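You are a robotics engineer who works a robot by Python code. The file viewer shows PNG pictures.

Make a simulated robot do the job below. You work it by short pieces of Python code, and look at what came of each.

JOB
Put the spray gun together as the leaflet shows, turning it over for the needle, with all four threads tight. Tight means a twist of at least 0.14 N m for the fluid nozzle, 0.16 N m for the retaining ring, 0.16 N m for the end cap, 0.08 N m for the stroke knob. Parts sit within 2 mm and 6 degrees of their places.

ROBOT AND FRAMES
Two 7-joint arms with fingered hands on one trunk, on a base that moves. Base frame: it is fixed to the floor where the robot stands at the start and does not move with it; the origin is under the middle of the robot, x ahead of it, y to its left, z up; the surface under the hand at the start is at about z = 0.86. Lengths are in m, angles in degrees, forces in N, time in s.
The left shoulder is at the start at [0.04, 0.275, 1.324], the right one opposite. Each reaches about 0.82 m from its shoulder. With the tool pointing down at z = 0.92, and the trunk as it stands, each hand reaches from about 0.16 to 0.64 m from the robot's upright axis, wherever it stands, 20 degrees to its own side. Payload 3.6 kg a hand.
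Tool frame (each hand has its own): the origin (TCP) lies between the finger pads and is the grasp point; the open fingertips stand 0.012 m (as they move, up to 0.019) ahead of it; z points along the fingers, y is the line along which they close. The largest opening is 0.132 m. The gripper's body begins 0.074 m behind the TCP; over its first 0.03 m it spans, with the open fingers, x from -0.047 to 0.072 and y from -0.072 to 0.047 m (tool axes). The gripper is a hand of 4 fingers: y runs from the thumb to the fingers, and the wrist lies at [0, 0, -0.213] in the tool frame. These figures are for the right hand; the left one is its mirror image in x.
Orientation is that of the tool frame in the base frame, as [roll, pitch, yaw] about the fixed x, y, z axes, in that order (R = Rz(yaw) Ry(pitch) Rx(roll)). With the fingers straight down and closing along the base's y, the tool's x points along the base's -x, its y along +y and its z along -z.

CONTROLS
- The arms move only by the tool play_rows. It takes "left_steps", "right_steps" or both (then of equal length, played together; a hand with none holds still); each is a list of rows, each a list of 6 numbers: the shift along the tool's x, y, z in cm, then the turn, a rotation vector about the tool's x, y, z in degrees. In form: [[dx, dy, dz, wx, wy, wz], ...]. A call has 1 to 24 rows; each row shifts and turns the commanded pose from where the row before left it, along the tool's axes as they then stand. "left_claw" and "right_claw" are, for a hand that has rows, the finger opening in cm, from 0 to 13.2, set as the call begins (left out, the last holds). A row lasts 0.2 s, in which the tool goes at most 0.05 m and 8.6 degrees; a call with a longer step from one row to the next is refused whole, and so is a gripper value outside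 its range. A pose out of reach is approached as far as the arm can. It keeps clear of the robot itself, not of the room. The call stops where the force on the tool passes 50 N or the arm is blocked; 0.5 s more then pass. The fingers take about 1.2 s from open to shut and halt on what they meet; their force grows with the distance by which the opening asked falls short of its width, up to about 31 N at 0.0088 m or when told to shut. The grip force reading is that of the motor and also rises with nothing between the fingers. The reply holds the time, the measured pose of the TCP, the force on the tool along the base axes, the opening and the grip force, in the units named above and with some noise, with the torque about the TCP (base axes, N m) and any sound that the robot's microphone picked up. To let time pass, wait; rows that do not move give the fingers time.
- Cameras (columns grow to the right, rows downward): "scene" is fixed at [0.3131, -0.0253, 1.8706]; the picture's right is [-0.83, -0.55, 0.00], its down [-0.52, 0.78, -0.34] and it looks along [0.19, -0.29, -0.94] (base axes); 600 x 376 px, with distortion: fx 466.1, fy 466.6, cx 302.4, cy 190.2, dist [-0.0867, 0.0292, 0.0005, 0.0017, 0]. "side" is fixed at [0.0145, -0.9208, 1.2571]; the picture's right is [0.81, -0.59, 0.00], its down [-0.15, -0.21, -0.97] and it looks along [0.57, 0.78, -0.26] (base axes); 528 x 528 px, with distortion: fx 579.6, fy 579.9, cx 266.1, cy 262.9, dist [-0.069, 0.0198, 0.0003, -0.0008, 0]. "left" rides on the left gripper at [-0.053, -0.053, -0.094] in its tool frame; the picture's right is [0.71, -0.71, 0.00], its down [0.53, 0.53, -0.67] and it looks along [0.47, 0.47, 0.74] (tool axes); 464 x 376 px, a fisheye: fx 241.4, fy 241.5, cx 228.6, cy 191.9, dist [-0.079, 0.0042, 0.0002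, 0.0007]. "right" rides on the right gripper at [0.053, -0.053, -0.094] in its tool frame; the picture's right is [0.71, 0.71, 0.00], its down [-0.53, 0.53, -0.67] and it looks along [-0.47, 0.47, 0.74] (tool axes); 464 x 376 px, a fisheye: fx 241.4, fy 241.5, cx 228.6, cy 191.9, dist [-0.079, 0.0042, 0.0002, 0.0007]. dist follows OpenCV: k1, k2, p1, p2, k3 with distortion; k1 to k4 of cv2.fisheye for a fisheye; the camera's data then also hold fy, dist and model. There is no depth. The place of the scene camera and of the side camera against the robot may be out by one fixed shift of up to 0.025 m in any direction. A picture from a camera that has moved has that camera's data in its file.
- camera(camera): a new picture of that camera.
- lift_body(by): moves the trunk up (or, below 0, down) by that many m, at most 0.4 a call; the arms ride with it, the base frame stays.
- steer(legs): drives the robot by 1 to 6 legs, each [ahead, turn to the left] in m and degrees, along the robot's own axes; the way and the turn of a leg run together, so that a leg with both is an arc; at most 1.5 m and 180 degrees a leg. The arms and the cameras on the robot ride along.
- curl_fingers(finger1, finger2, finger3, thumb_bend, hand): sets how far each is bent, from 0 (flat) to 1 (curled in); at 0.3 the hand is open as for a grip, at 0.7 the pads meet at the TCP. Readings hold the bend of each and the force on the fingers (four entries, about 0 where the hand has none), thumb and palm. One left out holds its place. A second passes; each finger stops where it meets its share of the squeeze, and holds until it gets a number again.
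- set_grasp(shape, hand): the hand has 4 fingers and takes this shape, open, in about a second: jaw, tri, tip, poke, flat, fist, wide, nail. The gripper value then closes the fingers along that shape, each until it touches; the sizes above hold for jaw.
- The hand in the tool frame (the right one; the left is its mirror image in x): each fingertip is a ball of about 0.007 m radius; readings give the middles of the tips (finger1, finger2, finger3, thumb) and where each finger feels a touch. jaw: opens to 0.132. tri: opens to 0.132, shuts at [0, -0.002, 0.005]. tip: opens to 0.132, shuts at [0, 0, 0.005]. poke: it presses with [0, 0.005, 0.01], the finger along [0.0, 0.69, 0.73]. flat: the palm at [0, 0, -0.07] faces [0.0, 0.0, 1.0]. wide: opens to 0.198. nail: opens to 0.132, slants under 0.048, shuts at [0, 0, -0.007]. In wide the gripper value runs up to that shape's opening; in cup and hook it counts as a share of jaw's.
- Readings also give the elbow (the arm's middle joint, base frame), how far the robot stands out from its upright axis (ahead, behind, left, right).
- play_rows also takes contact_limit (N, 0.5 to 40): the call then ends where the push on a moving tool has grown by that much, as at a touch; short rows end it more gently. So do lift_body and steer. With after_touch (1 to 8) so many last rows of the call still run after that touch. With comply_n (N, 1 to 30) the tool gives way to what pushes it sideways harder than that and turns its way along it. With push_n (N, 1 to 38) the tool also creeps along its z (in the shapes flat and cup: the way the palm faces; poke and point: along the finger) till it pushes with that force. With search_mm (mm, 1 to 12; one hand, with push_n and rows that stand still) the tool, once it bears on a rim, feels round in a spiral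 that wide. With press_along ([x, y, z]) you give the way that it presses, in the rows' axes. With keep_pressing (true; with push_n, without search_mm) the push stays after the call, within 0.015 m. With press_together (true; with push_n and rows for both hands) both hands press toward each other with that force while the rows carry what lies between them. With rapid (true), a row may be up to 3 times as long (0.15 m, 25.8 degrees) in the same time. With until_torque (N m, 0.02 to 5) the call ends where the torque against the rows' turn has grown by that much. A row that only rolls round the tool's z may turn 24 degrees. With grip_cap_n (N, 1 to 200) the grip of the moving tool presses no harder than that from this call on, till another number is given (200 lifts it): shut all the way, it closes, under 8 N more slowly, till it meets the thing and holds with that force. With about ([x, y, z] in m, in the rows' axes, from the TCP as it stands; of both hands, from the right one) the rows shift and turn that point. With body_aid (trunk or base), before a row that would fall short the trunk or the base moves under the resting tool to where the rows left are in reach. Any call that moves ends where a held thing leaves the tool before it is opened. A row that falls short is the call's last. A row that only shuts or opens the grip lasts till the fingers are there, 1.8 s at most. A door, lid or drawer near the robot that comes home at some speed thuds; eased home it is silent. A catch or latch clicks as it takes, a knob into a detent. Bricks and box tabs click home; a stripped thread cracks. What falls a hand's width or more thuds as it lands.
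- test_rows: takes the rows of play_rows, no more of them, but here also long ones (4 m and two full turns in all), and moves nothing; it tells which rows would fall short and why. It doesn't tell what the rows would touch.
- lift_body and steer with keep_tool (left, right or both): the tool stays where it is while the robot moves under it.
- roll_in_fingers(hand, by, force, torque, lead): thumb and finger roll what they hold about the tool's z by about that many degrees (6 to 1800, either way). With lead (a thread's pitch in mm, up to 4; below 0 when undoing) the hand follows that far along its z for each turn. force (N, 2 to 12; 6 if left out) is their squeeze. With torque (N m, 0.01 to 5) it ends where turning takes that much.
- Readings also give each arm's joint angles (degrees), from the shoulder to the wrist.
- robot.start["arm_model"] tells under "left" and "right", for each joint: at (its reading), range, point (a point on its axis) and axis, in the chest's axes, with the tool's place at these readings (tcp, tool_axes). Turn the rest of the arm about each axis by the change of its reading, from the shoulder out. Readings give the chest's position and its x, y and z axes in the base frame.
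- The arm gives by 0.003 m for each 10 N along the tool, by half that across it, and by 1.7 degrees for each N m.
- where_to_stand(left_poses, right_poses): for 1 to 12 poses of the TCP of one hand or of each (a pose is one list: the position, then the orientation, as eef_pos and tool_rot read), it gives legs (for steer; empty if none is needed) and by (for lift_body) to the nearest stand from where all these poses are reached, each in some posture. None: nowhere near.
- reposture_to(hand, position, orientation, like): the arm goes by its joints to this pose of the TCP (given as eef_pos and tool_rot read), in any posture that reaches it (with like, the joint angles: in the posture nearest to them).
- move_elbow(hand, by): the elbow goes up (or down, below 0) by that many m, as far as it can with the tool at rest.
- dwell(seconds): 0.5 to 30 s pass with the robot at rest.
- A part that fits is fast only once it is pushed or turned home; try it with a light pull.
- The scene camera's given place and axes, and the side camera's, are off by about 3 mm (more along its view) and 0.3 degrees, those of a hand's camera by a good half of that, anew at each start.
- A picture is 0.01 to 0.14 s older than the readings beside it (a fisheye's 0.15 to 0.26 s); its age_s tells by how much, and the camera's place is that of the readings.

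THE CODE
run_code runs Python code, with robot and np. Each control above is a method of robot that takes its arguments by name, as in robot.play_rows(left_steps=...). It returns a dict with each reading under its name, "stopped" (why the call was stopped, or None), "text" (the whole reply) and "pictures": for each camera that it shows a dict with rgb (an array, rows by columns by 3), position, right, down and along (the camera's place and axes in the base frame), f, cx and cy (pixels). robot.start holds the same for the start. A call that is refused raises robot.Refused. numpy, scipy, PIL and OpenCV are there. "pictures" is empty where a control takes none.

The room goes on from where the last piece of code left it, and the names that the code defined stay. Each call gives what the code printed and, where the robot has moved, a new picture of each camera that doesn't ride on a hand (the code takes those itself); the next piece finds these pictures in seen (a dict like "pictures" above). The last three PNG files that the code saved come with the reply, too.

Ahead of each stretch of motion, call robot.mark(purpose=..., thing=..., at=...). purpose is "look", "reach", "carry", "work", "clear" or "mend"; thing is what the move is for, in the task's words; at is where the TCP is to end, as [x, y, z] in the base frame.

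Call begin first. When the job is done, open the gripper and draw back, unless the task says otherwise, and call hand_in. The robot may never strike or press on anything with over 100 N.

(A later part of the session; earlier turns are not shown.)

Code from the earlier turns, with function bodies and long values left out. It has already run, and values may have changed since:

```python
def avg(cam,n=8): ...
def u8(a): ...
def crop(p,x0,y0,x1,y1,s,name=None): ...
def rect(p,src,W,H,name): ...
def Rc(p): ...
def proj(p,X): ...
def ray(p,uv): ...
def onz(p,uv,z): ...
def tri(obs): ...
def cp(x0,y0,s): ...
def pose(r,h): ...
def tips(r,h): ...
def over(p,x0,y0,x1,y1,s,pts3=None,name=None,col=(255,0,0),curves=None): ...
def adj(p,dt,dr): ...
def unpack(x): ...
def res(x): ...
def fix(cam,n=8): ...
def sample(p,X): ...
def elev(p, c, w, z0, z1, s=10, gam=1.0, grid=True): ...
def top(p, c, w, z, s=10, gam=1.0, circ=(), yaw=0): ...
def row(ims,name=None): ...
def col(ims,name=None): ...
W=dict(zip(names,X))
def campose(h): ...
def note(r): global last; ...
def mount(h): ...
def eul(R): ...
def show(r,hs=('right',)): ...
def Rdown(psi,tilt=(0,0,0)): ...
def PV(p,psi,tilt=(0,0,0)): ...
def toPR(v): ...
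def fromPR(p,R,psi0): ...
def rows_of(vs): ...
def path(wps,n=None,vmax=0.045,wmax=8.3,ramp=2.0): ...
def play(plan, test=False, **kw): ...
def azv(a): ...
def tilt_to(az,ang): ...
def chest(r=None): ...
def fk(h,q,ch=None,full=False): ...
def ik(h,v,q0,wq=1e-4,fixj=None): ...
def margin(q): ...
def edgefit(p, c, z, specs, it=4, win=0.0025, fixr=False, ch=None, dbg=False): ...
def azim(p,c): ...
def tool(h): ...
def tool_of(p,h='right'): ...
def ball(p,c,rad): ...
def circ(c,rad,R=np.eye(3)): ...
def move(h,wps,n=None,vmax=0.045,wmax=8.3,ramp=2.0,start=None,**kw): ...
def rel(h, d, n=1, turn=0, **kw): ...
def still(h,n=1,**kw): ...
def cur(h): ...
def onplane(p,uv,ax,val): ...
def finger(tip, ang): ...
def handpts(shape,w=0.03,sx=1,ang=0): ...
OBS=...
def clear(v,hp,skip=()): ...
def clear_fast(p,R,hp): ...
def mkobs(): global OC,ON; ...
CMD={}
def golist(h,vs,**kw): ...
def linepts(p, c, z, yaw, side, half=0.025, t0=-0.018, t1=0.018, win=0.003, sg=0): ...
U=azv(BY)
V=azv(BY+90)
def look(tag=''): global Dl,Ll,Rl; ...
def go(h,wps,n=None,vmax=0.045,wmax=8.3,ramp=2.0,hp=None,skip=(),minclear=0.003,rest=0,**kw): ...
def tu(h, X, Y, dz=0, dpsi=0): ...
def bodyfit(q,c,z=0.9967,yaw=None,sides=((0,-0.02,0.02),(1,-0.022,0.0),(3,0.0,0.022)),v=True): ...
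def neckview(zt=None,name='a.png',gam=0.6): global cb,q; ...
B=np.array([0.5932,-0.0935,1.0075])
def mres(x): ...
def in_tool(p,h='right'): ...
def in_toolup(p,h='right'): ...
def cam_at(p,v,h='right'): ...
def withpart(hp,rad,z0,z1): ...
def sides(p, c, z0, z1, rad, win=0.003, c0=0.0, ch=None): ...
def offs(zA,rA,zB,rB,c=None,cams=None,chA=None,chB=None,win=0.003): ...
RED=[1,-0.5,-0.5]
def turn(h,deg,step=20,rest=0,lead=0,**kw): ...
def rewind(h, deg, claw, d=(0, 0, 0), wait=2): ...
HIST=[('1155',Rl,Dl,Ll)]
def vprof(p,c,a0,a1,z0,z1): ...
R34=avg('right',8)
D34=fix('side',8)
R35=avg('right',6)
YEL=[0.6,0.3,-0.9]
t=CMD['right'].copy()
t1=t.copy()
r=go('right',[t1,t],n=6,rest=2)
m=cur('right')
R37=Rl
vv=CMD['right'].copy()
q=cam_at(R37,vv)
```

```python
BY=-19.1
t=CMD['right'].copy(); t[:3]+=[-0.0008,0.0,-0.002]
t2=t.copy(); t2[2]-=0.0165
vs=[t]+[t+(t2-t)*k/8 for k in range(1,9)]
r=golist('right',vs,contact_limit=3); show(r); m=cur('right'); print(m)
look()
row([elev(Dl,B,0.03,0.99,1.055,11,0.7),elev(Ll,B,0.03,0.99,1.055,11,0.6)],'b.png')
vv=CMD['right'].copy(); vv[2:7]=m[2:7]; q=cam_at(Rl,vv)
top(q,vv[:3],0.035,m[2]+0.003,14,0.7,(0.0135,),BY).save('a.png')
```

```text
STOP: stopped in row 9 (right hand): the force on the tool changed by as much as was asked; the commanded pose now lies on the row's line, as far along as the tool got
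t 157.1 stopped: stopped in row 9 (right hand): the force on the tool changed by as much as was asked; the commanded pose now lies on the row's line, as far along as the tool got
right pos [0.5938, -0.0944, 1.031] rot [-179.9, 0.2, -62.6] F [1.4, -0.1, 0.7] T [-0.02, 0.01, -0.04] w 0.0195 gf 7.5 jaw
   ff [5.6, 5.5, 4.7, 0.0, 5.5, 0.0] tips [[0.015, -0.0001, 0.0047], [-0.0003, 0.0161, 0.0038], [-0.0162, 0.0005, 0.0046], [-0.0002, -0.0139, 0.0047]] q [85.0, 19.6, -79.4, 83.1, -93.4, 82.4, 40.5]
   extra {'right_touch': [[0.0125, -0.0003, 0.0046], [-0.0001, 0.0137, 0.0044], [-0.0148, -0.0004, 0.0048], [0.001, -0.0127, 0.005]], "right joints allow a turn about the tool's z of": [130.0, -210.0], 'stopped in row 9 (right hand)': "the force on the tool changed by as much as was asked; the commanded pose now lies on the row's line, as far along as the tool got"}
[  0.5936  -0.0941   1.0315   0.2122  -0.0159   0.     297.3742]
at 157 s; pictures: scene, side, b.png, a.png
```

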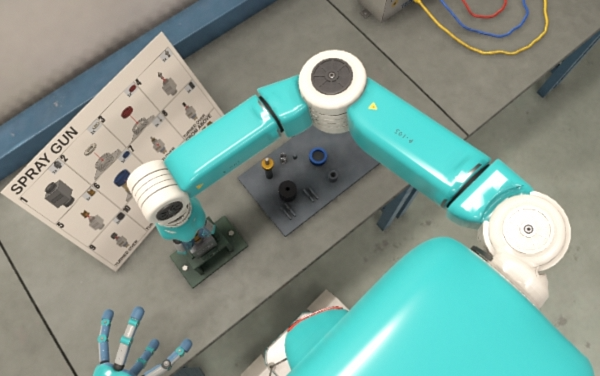

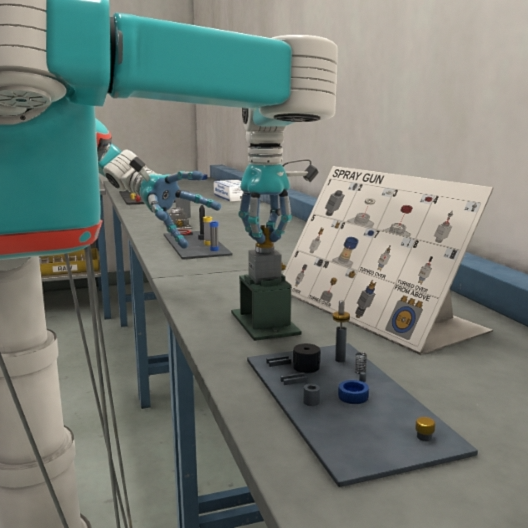

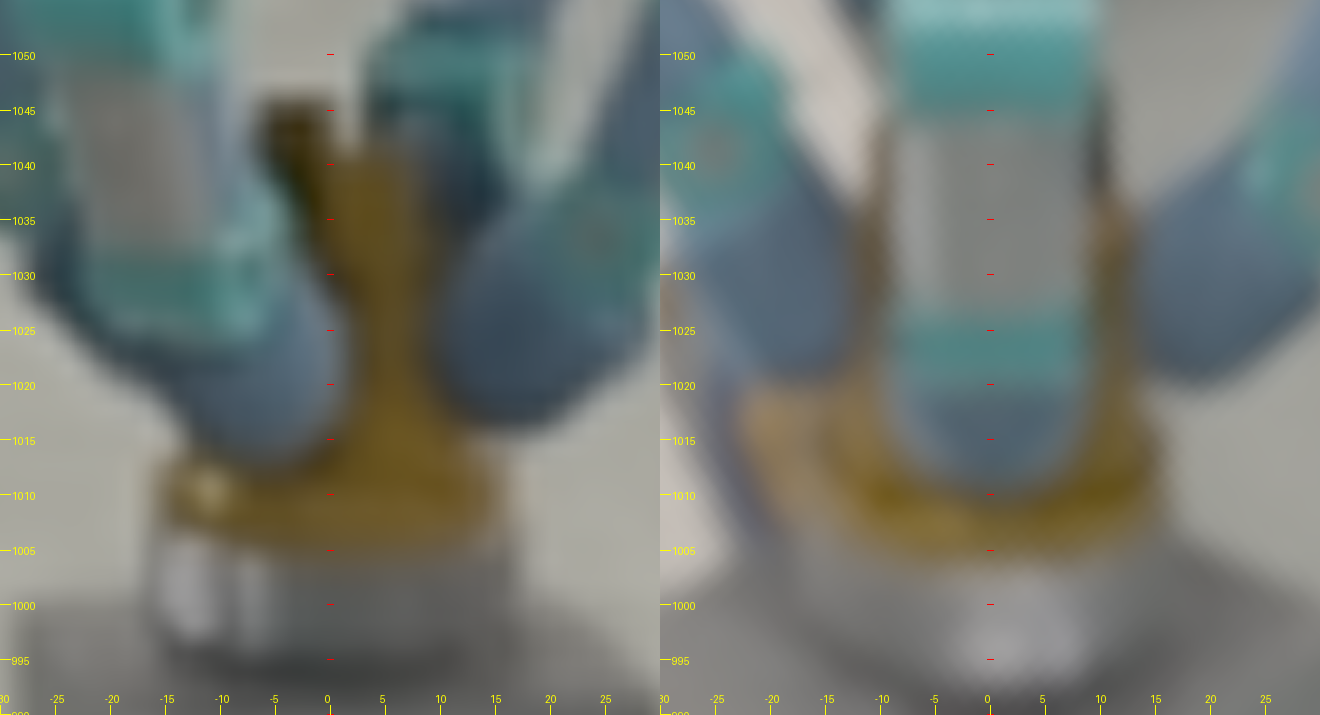

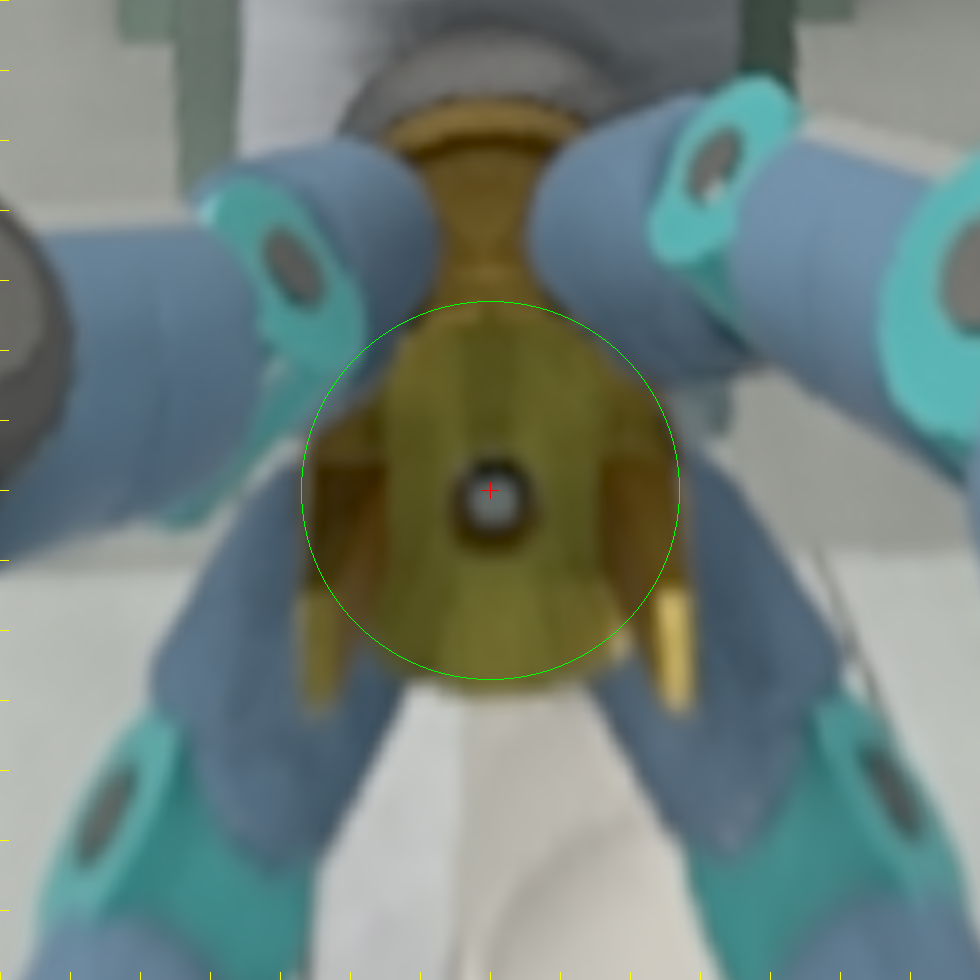

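```python
robot.mark(purpose='clear',thing='air cap',at=[0.5936,-0.094,1.075])
CMD['right']=cur('right'); CMD['right'][3:6]*=0.7
t=CMD['right'].copy(); vs=[]
for dz in (0.0,0.0003,0.001,0.005,0.018,0.034,0.044,0.046):
    w=t.copy(); w[2]+=dz; w[3:6]*=max(0,1-dz/0.04); vs.append(w)
r=golist('right',vs,right_claw=5.3); m=cur('right'); print(m)
look(); HIST.append(('cap on',Rl,Dl,Ll)); vv=CMD['right'].copy(); vv[2:7]=m[2:7]; q=cam_at(Rl,vv)
row([top(q,B,0.03,1.0335,10,0.7,(0.013,),BY),elev(Dl,B,0.025,0.99,1.05,10,0.7),elev(Ll,B,0.025,0.99,1.05,10,0.6)],'a.png')
OBS['neck']=((0.5932,-0.0935),0.0165,0.99,1.045); mkobs()
hpj=handpts('jaw',0.053,ang=30); bl=np.array([0.5143,-0.411])
print([(psi,round(float(clear(PV([*bl,0.884],psi),hpj,('blue',))[0]),4)) for psi in range(430,490,5)])
```

```text
[  0.5939  -0.0945   1.0768  -0.1123  -0.1739  -0.     297.3726]
[(430, 0.0), (435, 0.001), (440, 0.0029), (445, 0.0054), (450, 0.0084), (455, 0.0117), (460, 0.0094), (465, 0.0068), (470, 0.0047), (475, 0.0031), (480, 0.0025), (485, 0.0027)]
at 160 s; pictures: scene, side, a.png
```

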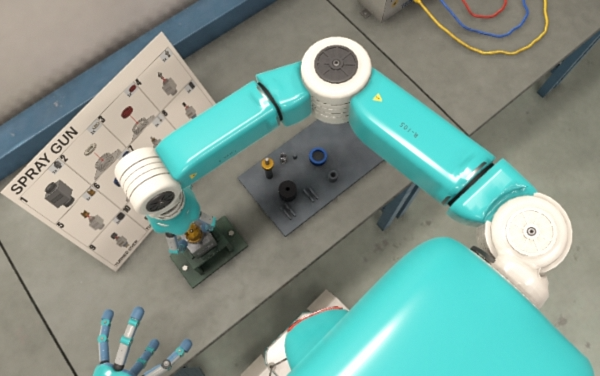

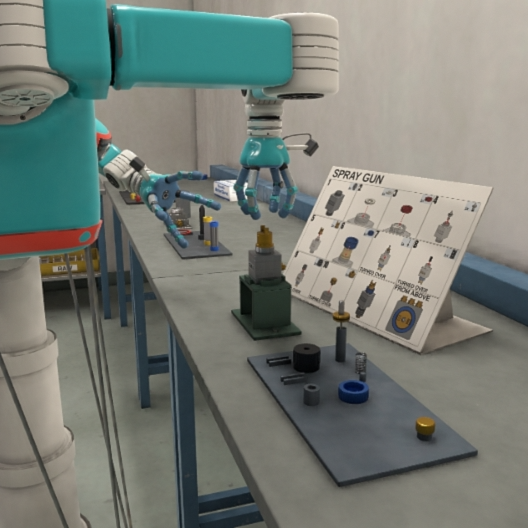

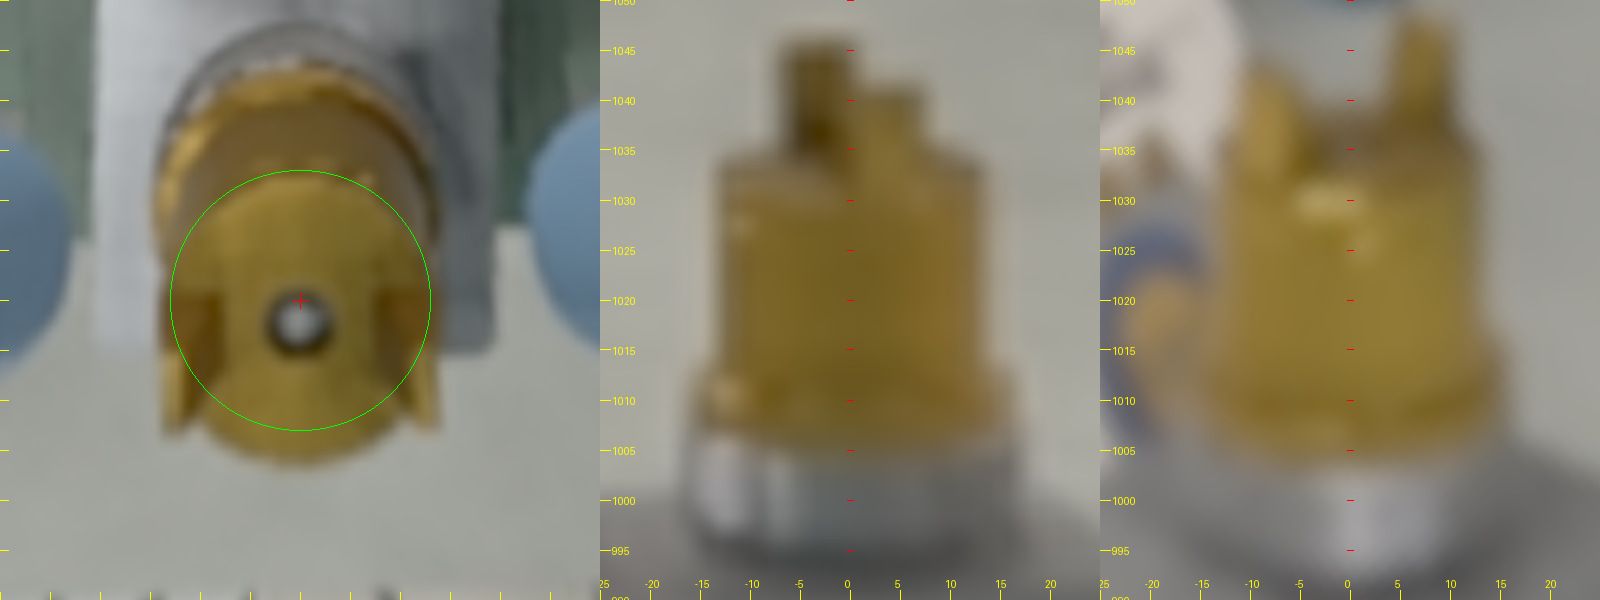

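```python
robot.mark(purpose='reach',thing='retaining ring',at=[0.5143,-0.411,0.884])
r=go('right',[PV([0.565,-0.20,1.06],345),PV([0.52,-0.385,1.0],425),PV([*bl,0.922],455)],hp=hpj,rest=2); show(r); m=cur('right'); print(m)
R38=avg('right',8); BLUE=[-0.5,0,0.8]
for z in (-0.035,-0.037,-0.039): print(edgefit(in_toolup(R38),(0,0),z,[(0.014,0,0,360,0)],win=0.004))
top(in_toolup(R38),(0,0),0.035,-0.037,11,0.7,(0.014,0.02)).save('a.png')
```

```text
clearance (np.float64(0.013516160826898346), 'neck') rows 21
t 164.6 stopped: None
right pos [0.5144, -0.4105, 0.9222] rot [-179.9, 0.1, 95.1] F [0.2, -0.6, 0.3] T [0.02, 0.03, 0.02] w 0.0522 gf 0.2 jaw
   ff [0.1, 0.1, 0.0, 0.0, 0.1, 0.0] tips [[0.0333, 0.0006, 0.0049], [-0.0001, 0.0333, 0.0055], [-0.033, 0.0004, 0.0052], [-0.0003, -0.0334, 0.0051]] q [64.3, 65.4, -87.0, 104.1, -100.9, 64.4, -142.5]
   extra {'left_mean force': [-0.02, 0.18, 0.07], 'right_mean force': [0.03, -0.21, 0.07], "right joints allow a turn about the tool's z of": [320.0, -30.0]}
[  0.5137  -0.4116   0.9219  -0.1222   0.0975   0.     455.0886]
(array([ 0.0023, -0.    , -0.035 ]), array([0.0143]), 0.09081746257076292)
(array([ 0.0015, -0.0009, -0.037 ]), array([0.0145]), 0.09737414193454128)
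(array([ 0.0007, -0.0017, -0.039 ]), array([0.0147]), 0.09850986582138344)
at 165 s; pictures: scene, side, a.png
```

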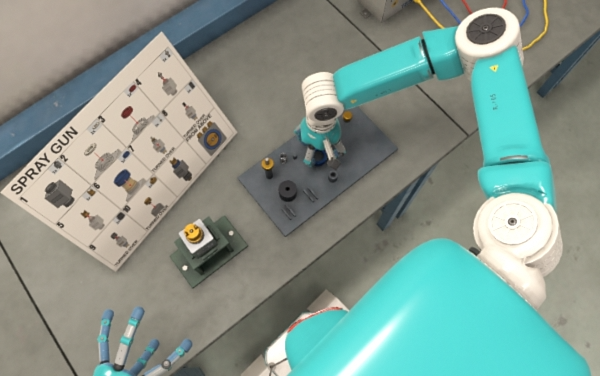

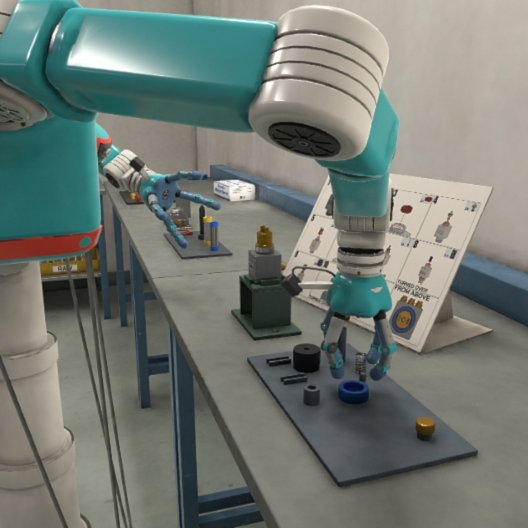

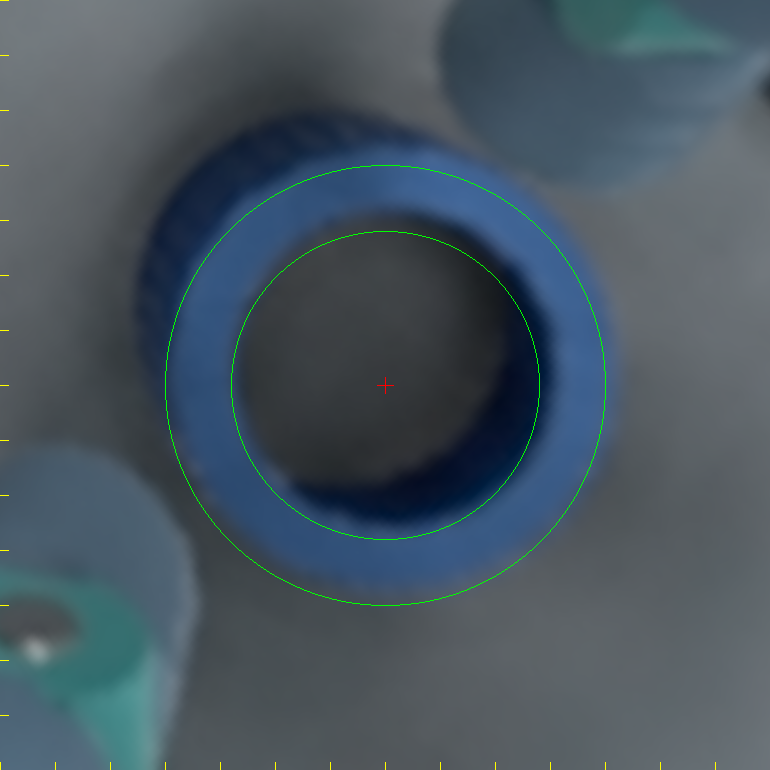

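```python
t=tu('right',0.0018,-0.0006,-0.0385)
r=go('right',[t],n=5,rest=2,hp=hpj,skip=('blue',)); m=cur('right'); print(m)
R39=avg('right',8)
for z in (0.001,0.002,0.003): e=edgefit(in_toolup(R39),(0,0),z,[(0.0143,0,0,360,0)],win=0.003); print(e)
e=edgefit(in_toolup(R39),(0,0),0.002,[(0.0143,0,0,360,0)],win=0.003)
if np.hypot(*e[0][:2])<0.0016:
    r=still('right',5,right_claw=0,grip_cap_n=10); show(r)
R40=avg('right',8)
print(edgefit(in_toolup(R40),(0,0),0.002,[(0.0143,0,0,360,0)],win=0.003))
row([top(in_toolup(p),(0,0),0.032,0.002,10,0.7,(0.0143,0.02)) for p in (R39,R40)],'a.png')
```

```text
clearance (np.float64(0.010122749568674429), 'noz') rows 5
[  0.5148  -0.4099   0.8837  -0.1223   0.0923   0.     454.9297]
(array([-0.0013, -0.001 ,  0.001 ]), array([0.0146]), 0.09494523330327592)
(array([-0.0007, -0.0004,  0.002 ]), array([0.0145]), 0.0994300935435932)
(array([-0.0001,  0.0001,  0.003 ]), array([0.0143]), 0.09763826834792519)
t 168.2 stopped: None
right pos [0.5151, -0.4092, 0.8835] rot [-179.9, 0.1, 94.9] F [0.7, 0.0, -0.1] T [-0.02, 0.01, -0.01] w 0.0353 gf 10.2 jaw
   ff [9.3, 9.1, 9.5, 0.0, 8.9, 0.0] tips [[0.0236, 0.0002, 0.0041], [0.0002, 0.024, 0.0048], [-0.0243, -0.0001, 0.0046], [-0.0004, -0.0227, 0.005]] q [61.0, 61.6, -88.3, 99.8, -104.0, 61.3, -142.4]
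   extra {'left_mean force': [-0.05, -0.06, -0.04], 'right_mean force': [0.15, 0.03, 0.09], 'right_touch': [[0.021, 0.0007, 0.0045], [-0.0006, 0.0203, 0.0048], [-0.0199, 0.0001, 0.005], [-0.0003, -0.0199, 0.0047]], "right joints allow a turn about the tool's z of": [360.0, -30.0]}
(array([-0.0001, -0.0002,  0.002 ]), array([0.0145]), 0.14051341940094114)
at 168 s; pictures: scene, side, a.png
```

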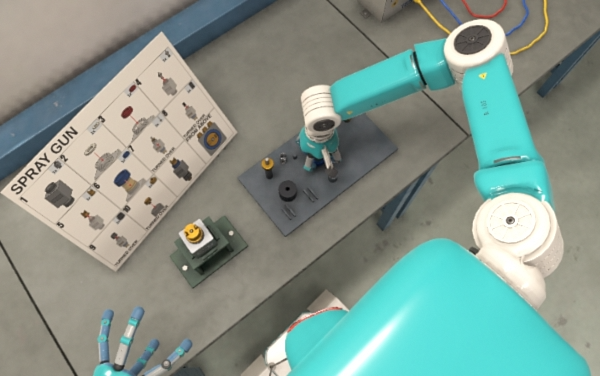

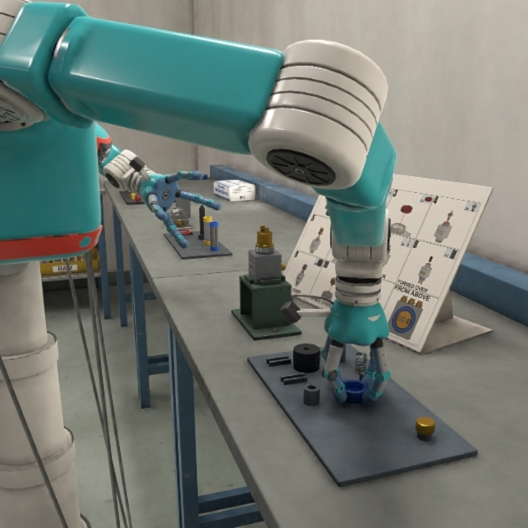

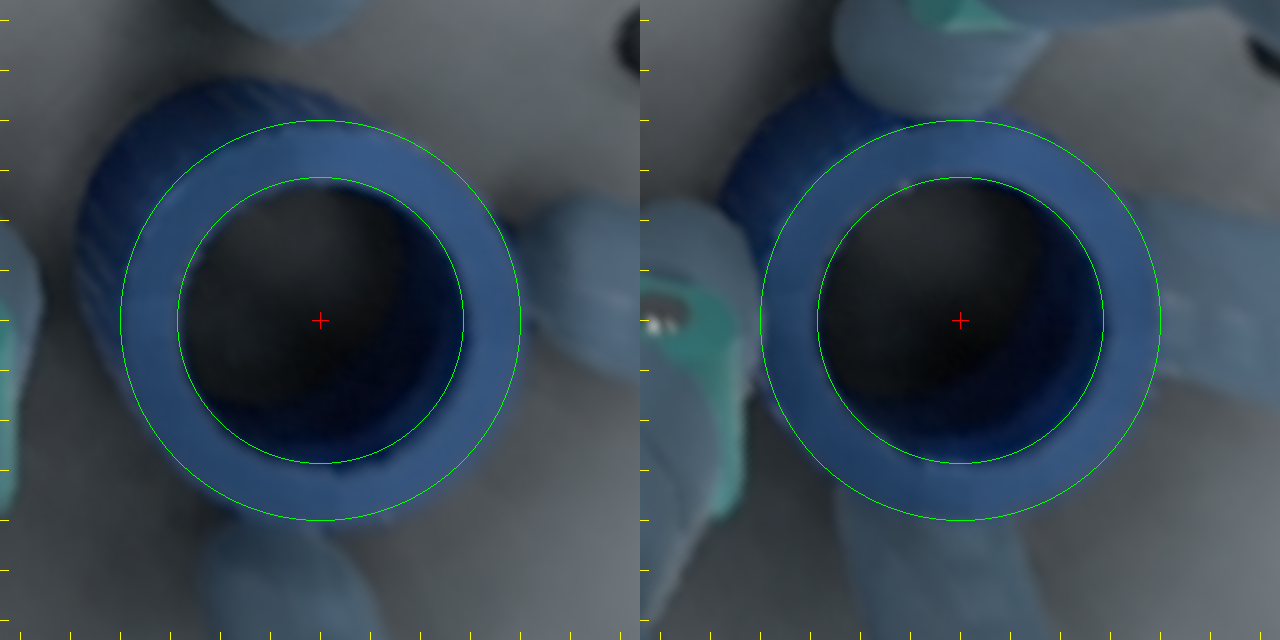

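```python
import inspect
print(CMD, cur('right'), cur('left'))
print(OBS.keys())
```

```text
{'right': array([  0.5147,  -0.4092,   0.8835,   0.    ,   0.    ,   0.    , 455.    ])} [  0.5149  -0.4098   0.8838  -0.1214   0.0887   0.     454.9343] [  0.5435   0.0896   1.0542 -69.6025 -18.6039  -0.     105.2001]
dict_keys(['spring', 'peg', 'nhold', 'piston', 'endcap', 'blue', 'noz', 'knob', 'rail0', 'rail1', 'rail2', 'rail3', 'rail4', 'rail5', 'body', 'neck', 'stand'])
at 168 s; pictures: none, as the robot has not moved
```

```python
del OBS['blue']; mkobs()
robot.mark(purpose='carry',thing='retaining ring',at=[float(B[0]),float(B[1]),1.069])
hp=withpart(handpts('jaw',0.036),0.02,-0.002,-0.002)
c0=CMD['right'].copy()
wps=[PV([c0[0],c0[1],0.905],455),PV([c0[0]+0.002,c0[1]+0.008,0.96],458),PV([0.540,-0.32,1.05],468),PV([0.578,-0.16,1.085],484),PV([B[0],B[1],1.071],490)]
pr=path([c0]+wps,vmax=0.04); print(len(pr)-1)
play({'right':pr},test=True)
print(min(clear(v,hp) for v in pr))
```

```text
14
every row is in reach
right fingertips at the last pose, as now bent (base frame): [[0.578, -0.074, 1.065], [0.612, -0.077, 1.065], [0.609, -0.111, 1.065], [0.575, -0.108, 1.065]]
(np.float64(0.008000000000000024), 'neck')
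at 168 s; pictures: scene, side
```

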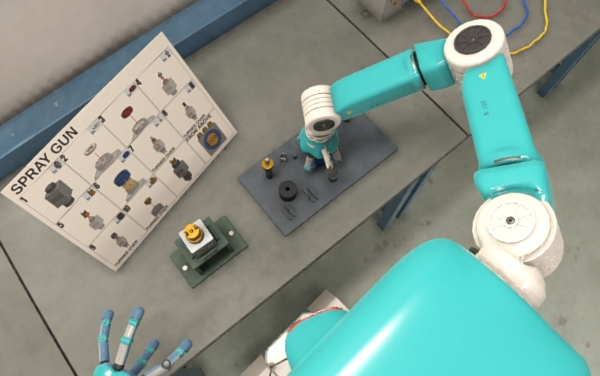

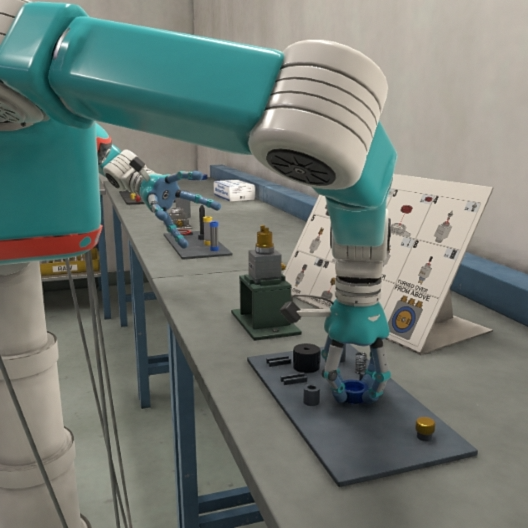

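```python
r=go('right',wps,vmax=0.04,rest=2); show(r)
look()
row([elev(Dl,B,0.035,0.99,1.085,s=7),elev(Ll,B,0.035,0.99,1.085,s=7)],'a.png'); crop(Rl,0,0,464,376,2,'b.png')
```

```text
t 171.5 stopped: None
right pos [0.5944, -0.0934, 1.0707] rot [-179.8, -0.1, 130.2] F [0.7, -0.3, -0.2] T [-0.03, -0.01, 0.0] w 0.0353 gf 10.0 jaw
   ff [9.1, 9.0, 9.3, 0.1, 8.5, 0.0] tips [[0.0236, 0.0002, 0.0041], [0.0002, 0.024, 0.0048], [-0.0243, -0.0001, 0.0046], [-0.0004, -0.0227, 0.005]] q [89.9, 21.1, -79.5, 84.1, -88.4, 83.6, -151.9]
   extra {'left_mean force': [0.39, 0.04, 0.02], 'right_mean force': [0.26, -0.07, 0.13], 'right_touch': [[0.0201, 0.0001, 0.0062], [-0.0001, 0.0195, 0.0053], [-0.0202, -0.0005, 0.0045], [-0.0002, -0.0199, 0.0047]], "right joints allow a turn about the tool's z of": [320.0, -20.0]}
at 172 s; pictures: scene, side, a.png, b.png
```

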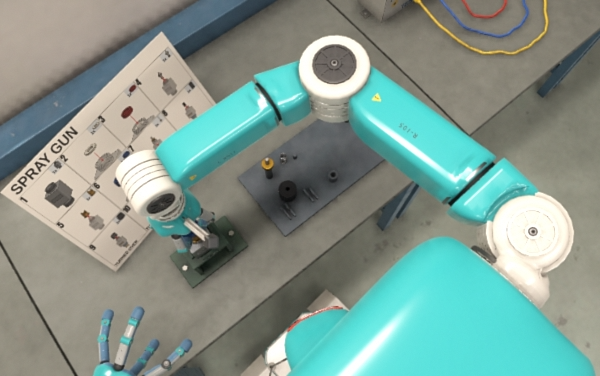

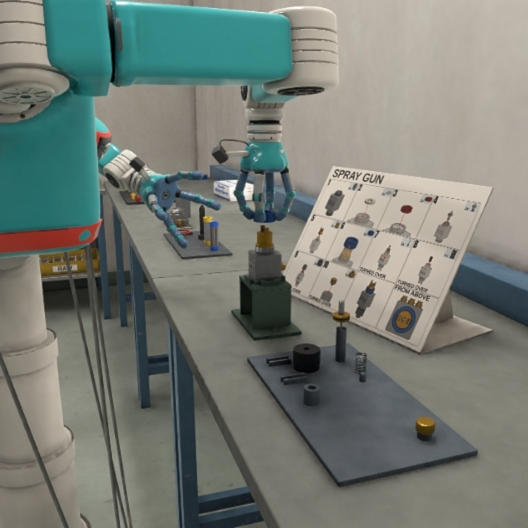

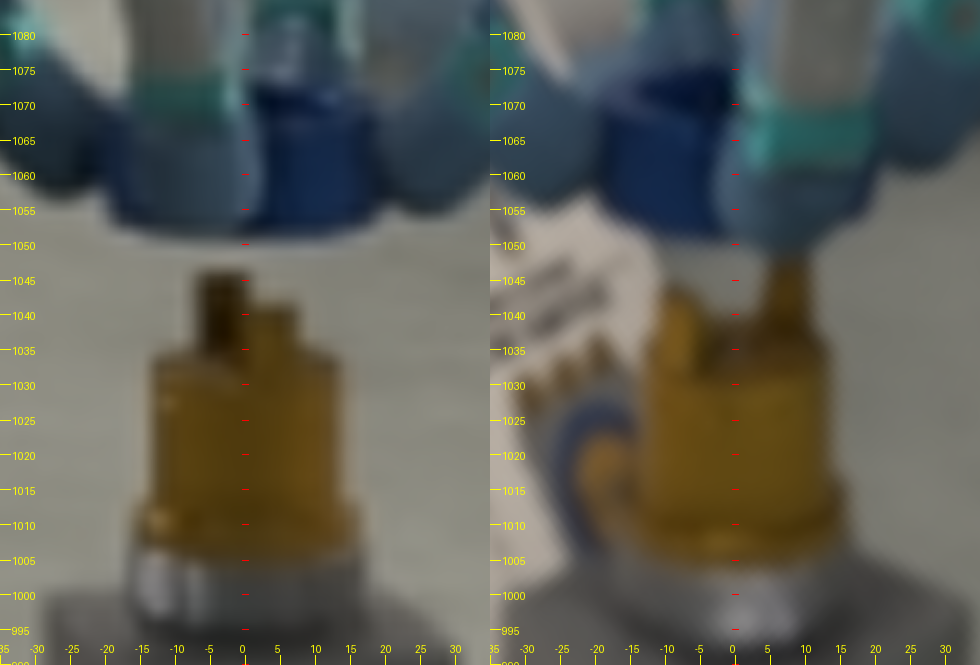

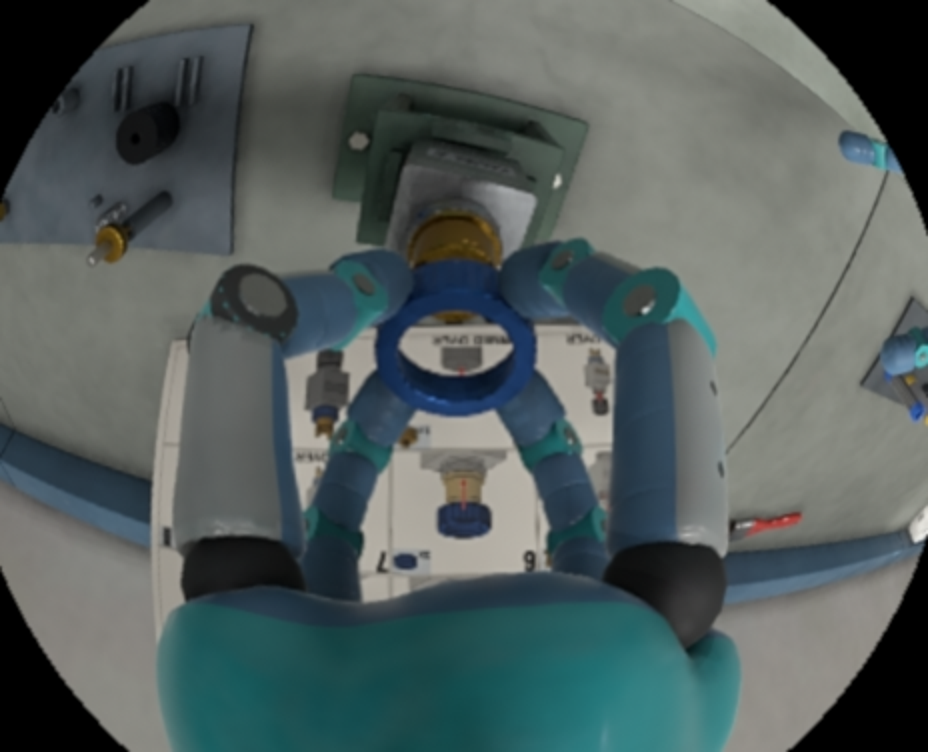

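```python
print(RED,YEL,BLUE)
d=offs((1.0545,1.057),0.020,(1.016,1.030),0.013,chA=None,chB=YEL); print(d)
Tl=in_toolup(Rl)
# ring top in the hand, and the cap flange
c,rs,e=edgefit(Tl,[0,0],0.002,[(0.0143,0,0,360,0)],win=0.002); print(c,rs,e)
zc=1.0095-cur('right')[2]+0.002
im=top(Tl,[0,0],0.03,zc,s=10,circ=(0.0155,0.0165)); row([top(Tl,[0,0],0.03,0.002,s=10,circ=(0.0143,0.02)),im],'a.png')
```

```text
[1, -0.5, -0.5] [0.6, 0.3, -0.9] [-0.5, 0, 0.8]
  A [-0.15 38.8 ] B [ 0.19 25.71]
  A [-0.   38.79] B [ 0.05 25.89]
[-0.0001  0.0004]
[ 0.0002 -0.0002  0.002 ] [0.0144] 0.28012443872720094
at 172 s; pictures: a.png
```

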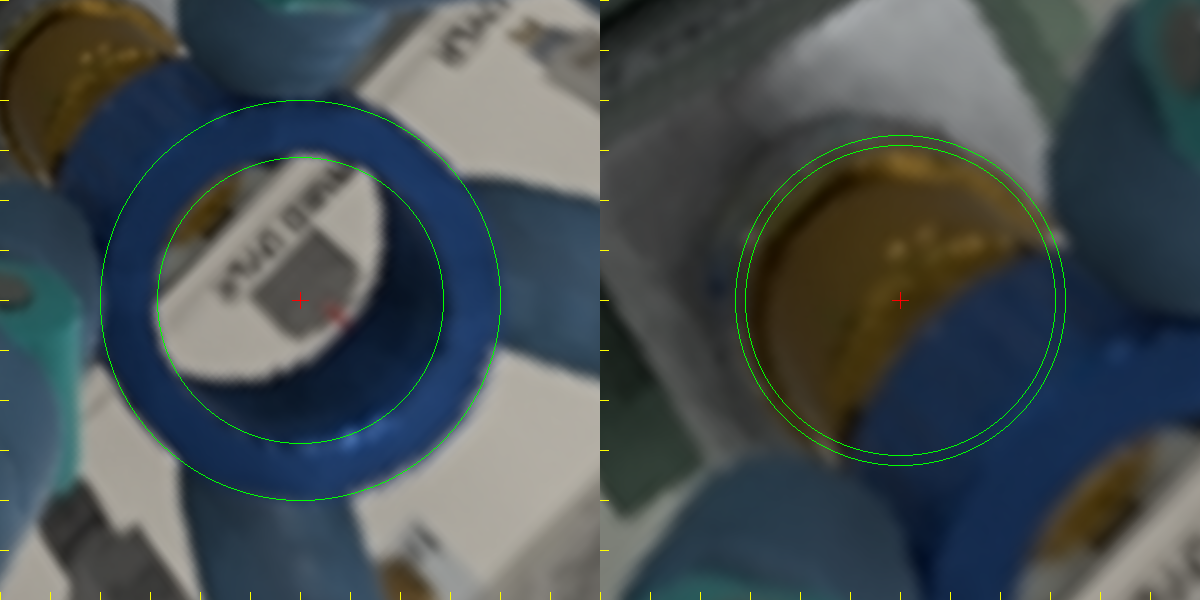

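```python
robot.mark(purpose='carry',thing='retaining ring',at=[float(B[0]),float(B[1]),1.02])
v=CMD['right'].copy(); v[0]+=0.0001; v[1]-=0.0004
vs=[]
for z in [1.066,1.061,1.056,1.051,1.046,1.041,1.036,1.032,1.029,1.0265,1.0245,1.023,1.0215,1.02,1.0185,1.017]:
    w=v.copy(); w[2]=z; vs.append(w)
r=golist('right',vs,contact_limit=3); show(r)
if r['stopped']: CMD['right'][:2]=v[:2]; CMD['right'][3:]=v[3:]
look()
row([elev(Dl,B,0.035,0.98,1.06,s=7),elev(Ll,B,0.035,0.98,1.06,s=7)],'a.png'); crop(Rl,100,40,364,300,3,'b.png')
```

```text
STOP: stopped in row 9 (right hand): the force on the tool changed by as much as was asked; the commanded pose now lies on the row's line, as far along as the tool got
t 173.7 stopped: stopped in row 9 (right hand): the force on the tool changed by as much as was asked; the commanded pose now lies on the row's line, as far along as the tool got
right pos [0.5938, -0.0946, 1.0359] rot [-179.9, 0.0, 130.1] F [0.3, 0.0, 1.9] T [0.02, 0.02, -0.01] w 0.0355 gf 9.7 jaw
   ff [9.6, 9.7, 9.4, 0.0, 9.4, 0.0] tips [[0.0236, 0.0002, 0.0041], [0.0002, 0.024, 0.0048], [-0.0243, -0.0001, 0.0046], [-0.0004, -0.0227, 0.005]] q [87.1, 20.0, -81.7, 83.2, -91.1, 80.9, -152.1]
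   extra {'right_touch': [[0.0199, -0.0003, 0.0052], [-0.0001, 0.0195, 0.0041], [-0.0203, 0.0001, 0.0052], [-0.0001, -0.0208, 0.0051]], "right joints allow a turn about the tool's z of": [320.0, -20.0], 'stopped in row 9 (right hand)': "the force on the tool changed by as much as was asked; the commanded pose now lies on the row's line, as far along as the tool got"}
at 174 s; pictures: scene, side, a.png, b.png
```

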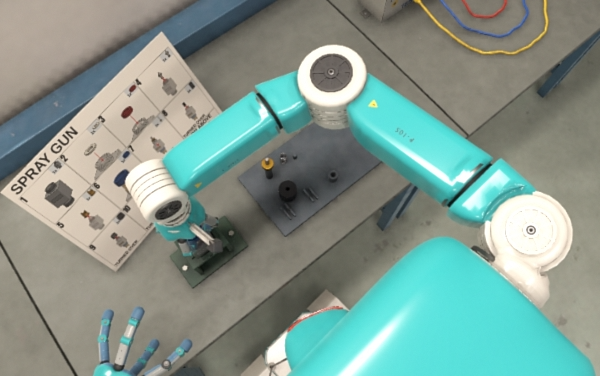

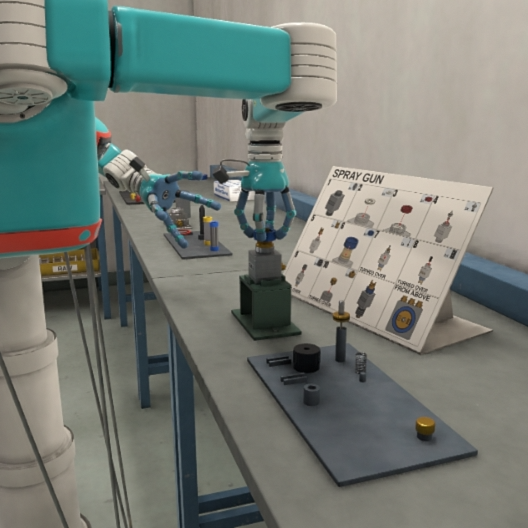

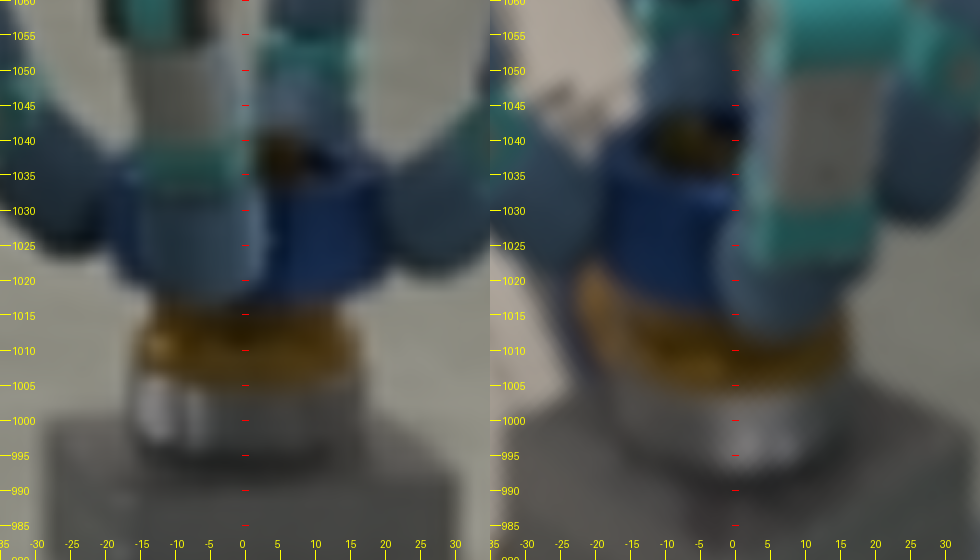

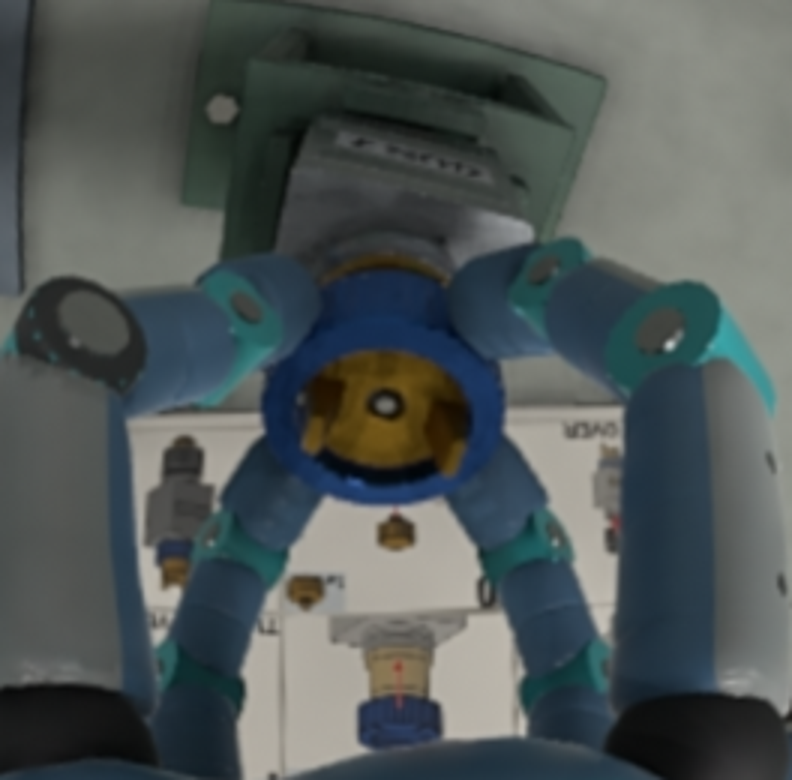

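```python
print(cur('right'),CMD['right'])
d=offs((1.0205,1.023),0.020,(0.999,1.004),0.0165); print(d)
d=offs((1.0205,1.023),0.020,(1.008,1.012),0.0155,chB=YEL); print(d)
Tl=in_toolup(Rl)
c,rs,e=edgefit(Tl,[0,0],0.002,[(0.0143,0,0,360,0)],win=0.002); print(c,rs,e)
row([top(Tl,[0,0],0.022,0.002,s=14,gam=0.6,circ=(0.0143,0.02)),top(Tl,[0,0],0.022,-0.001,s=14,gam=0.6,circ=(0.013,))],'a.png')
```

```text
[  0.5938  -0.0953   1.0359  -0.0622   0.0712   0.     490.1064] [  0.5933  -0.0939   1.0359   0.       0.       0.     490.    ]
  A [ 0.8  38.71] B [ 0.02 34.43]
  A [ 0.51 37.6 ] B [ 0.95 35.35]
[ 0.0007 -0.0004]
  A [ 0.8  38.71] B [ 0.63 30.46]
  A [ 0.51 37.6 ] B [-1.4  33.84]
[-0.0012 -0.0019]
[-0.0004 -0.0007  0.002 ] [0.0145] 0.24267708011075326
at 174 s; pictures: a.png
```

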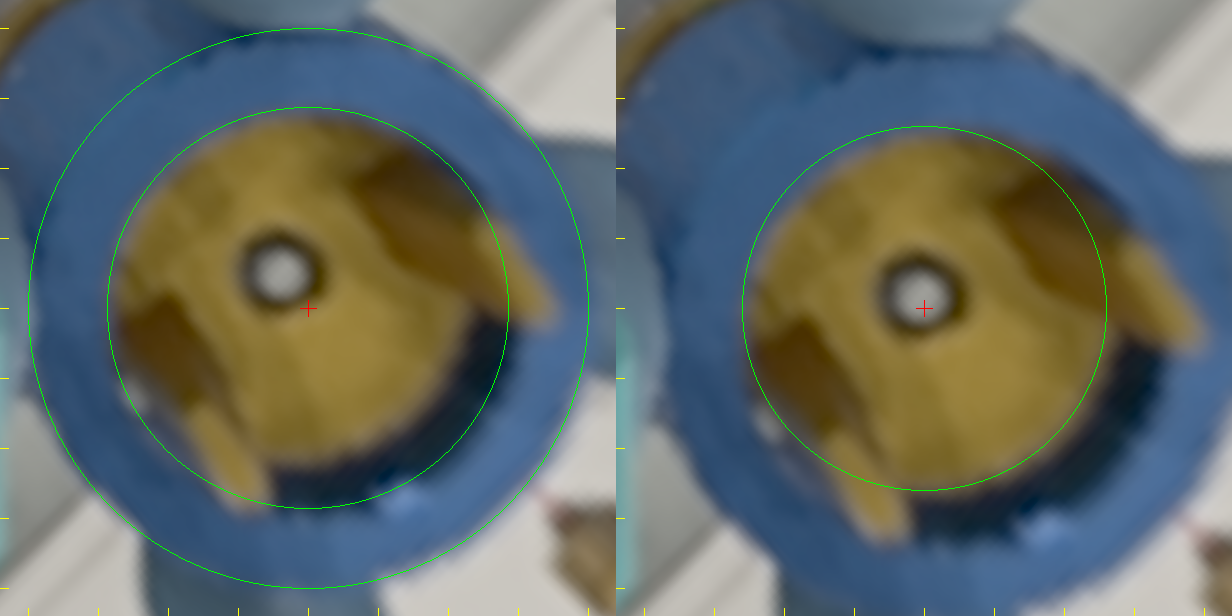

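```python
Rl=avg('right',24); Dl=fix('side',30); Ll=avg('left',30); Tl=in_toolup(Rl)
row([elev(Dl,B,0.027,0.995,1.048,s=12,gam=0.7),elev(Ll,B,0.027,0.995,1.048,s=12,gam=0.7)],'a.png')
print(Ll['position'],Dl['position'])
m=cur('right'); 
zf=1.0125+0.002-m[2]
row([top(Tl,[0,0],0.024,zf,s=13,gam=0.6,circ=(0.0155,0.0165)),top(Tl,[0,0],0.024,0.9967+0.002-m[2],s=13,gam=0.6,circ=(0.0165,))],'b.png')
for z in (0.0015,0.002,0.0025,0.003,0.0035):
    print(z,edgefit(Tl,[0,0],z,[(0.0143,0,0,360,0)],win=0.0015), edgefit(Tl,[0,0],z,[(0.020,0,195,255,0),(0.020,0,110,150,0),(0.020,0,300,340,0)],win=0.0015,fixr=True))
```

```text
[0.4737 0.1469 1.1344] [-0.0004 -0.9154  1.2513]
0.0015 (array([-0.0007, -0.0009,  0.0015]), array([0.0146]), 0.26772121466121357) (array([-0.0006, -0.0007,  0.0015]), array([0.02, 0.02, 0.02]), 0.2794364616905721)
0.002 (array([-0.0004, -0.0006,  0.002 ]), array([0.0145]), 0.26514900899239985) (array([-0.0002, -0.0003,  0.002 ]), array([0.02, 0.02, 0.02]), 0.1943481093456545)
0.0025 (array([-0.0001, -0.0004,  0.0025]), array([0.0144]), 0.28013932897272537) (array([0.0001, 0.0001, 0.0025]), array([0.02, 0.02, 0.02]), 0.19028076118877274)
0.003 (array([ 0.0002, -0.0001,  0.003 ]), array([0.0144]), 0.2717143932164769) (array([0.0005, 0.0004, 0.003 ]), array([0.02, 0.02, 0.02]), 0.1687106493548779)
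0.0035 (array([0.0004, 0.0002, 0.0035]), array([0.0143]), 0.27210750288988483) (array([0.0009, 0.0008, 0.0035]), array([0.02, 0.02, 0.02]), 0.1883691427159266)
at 174 s; pictures: a.png, b.png
```

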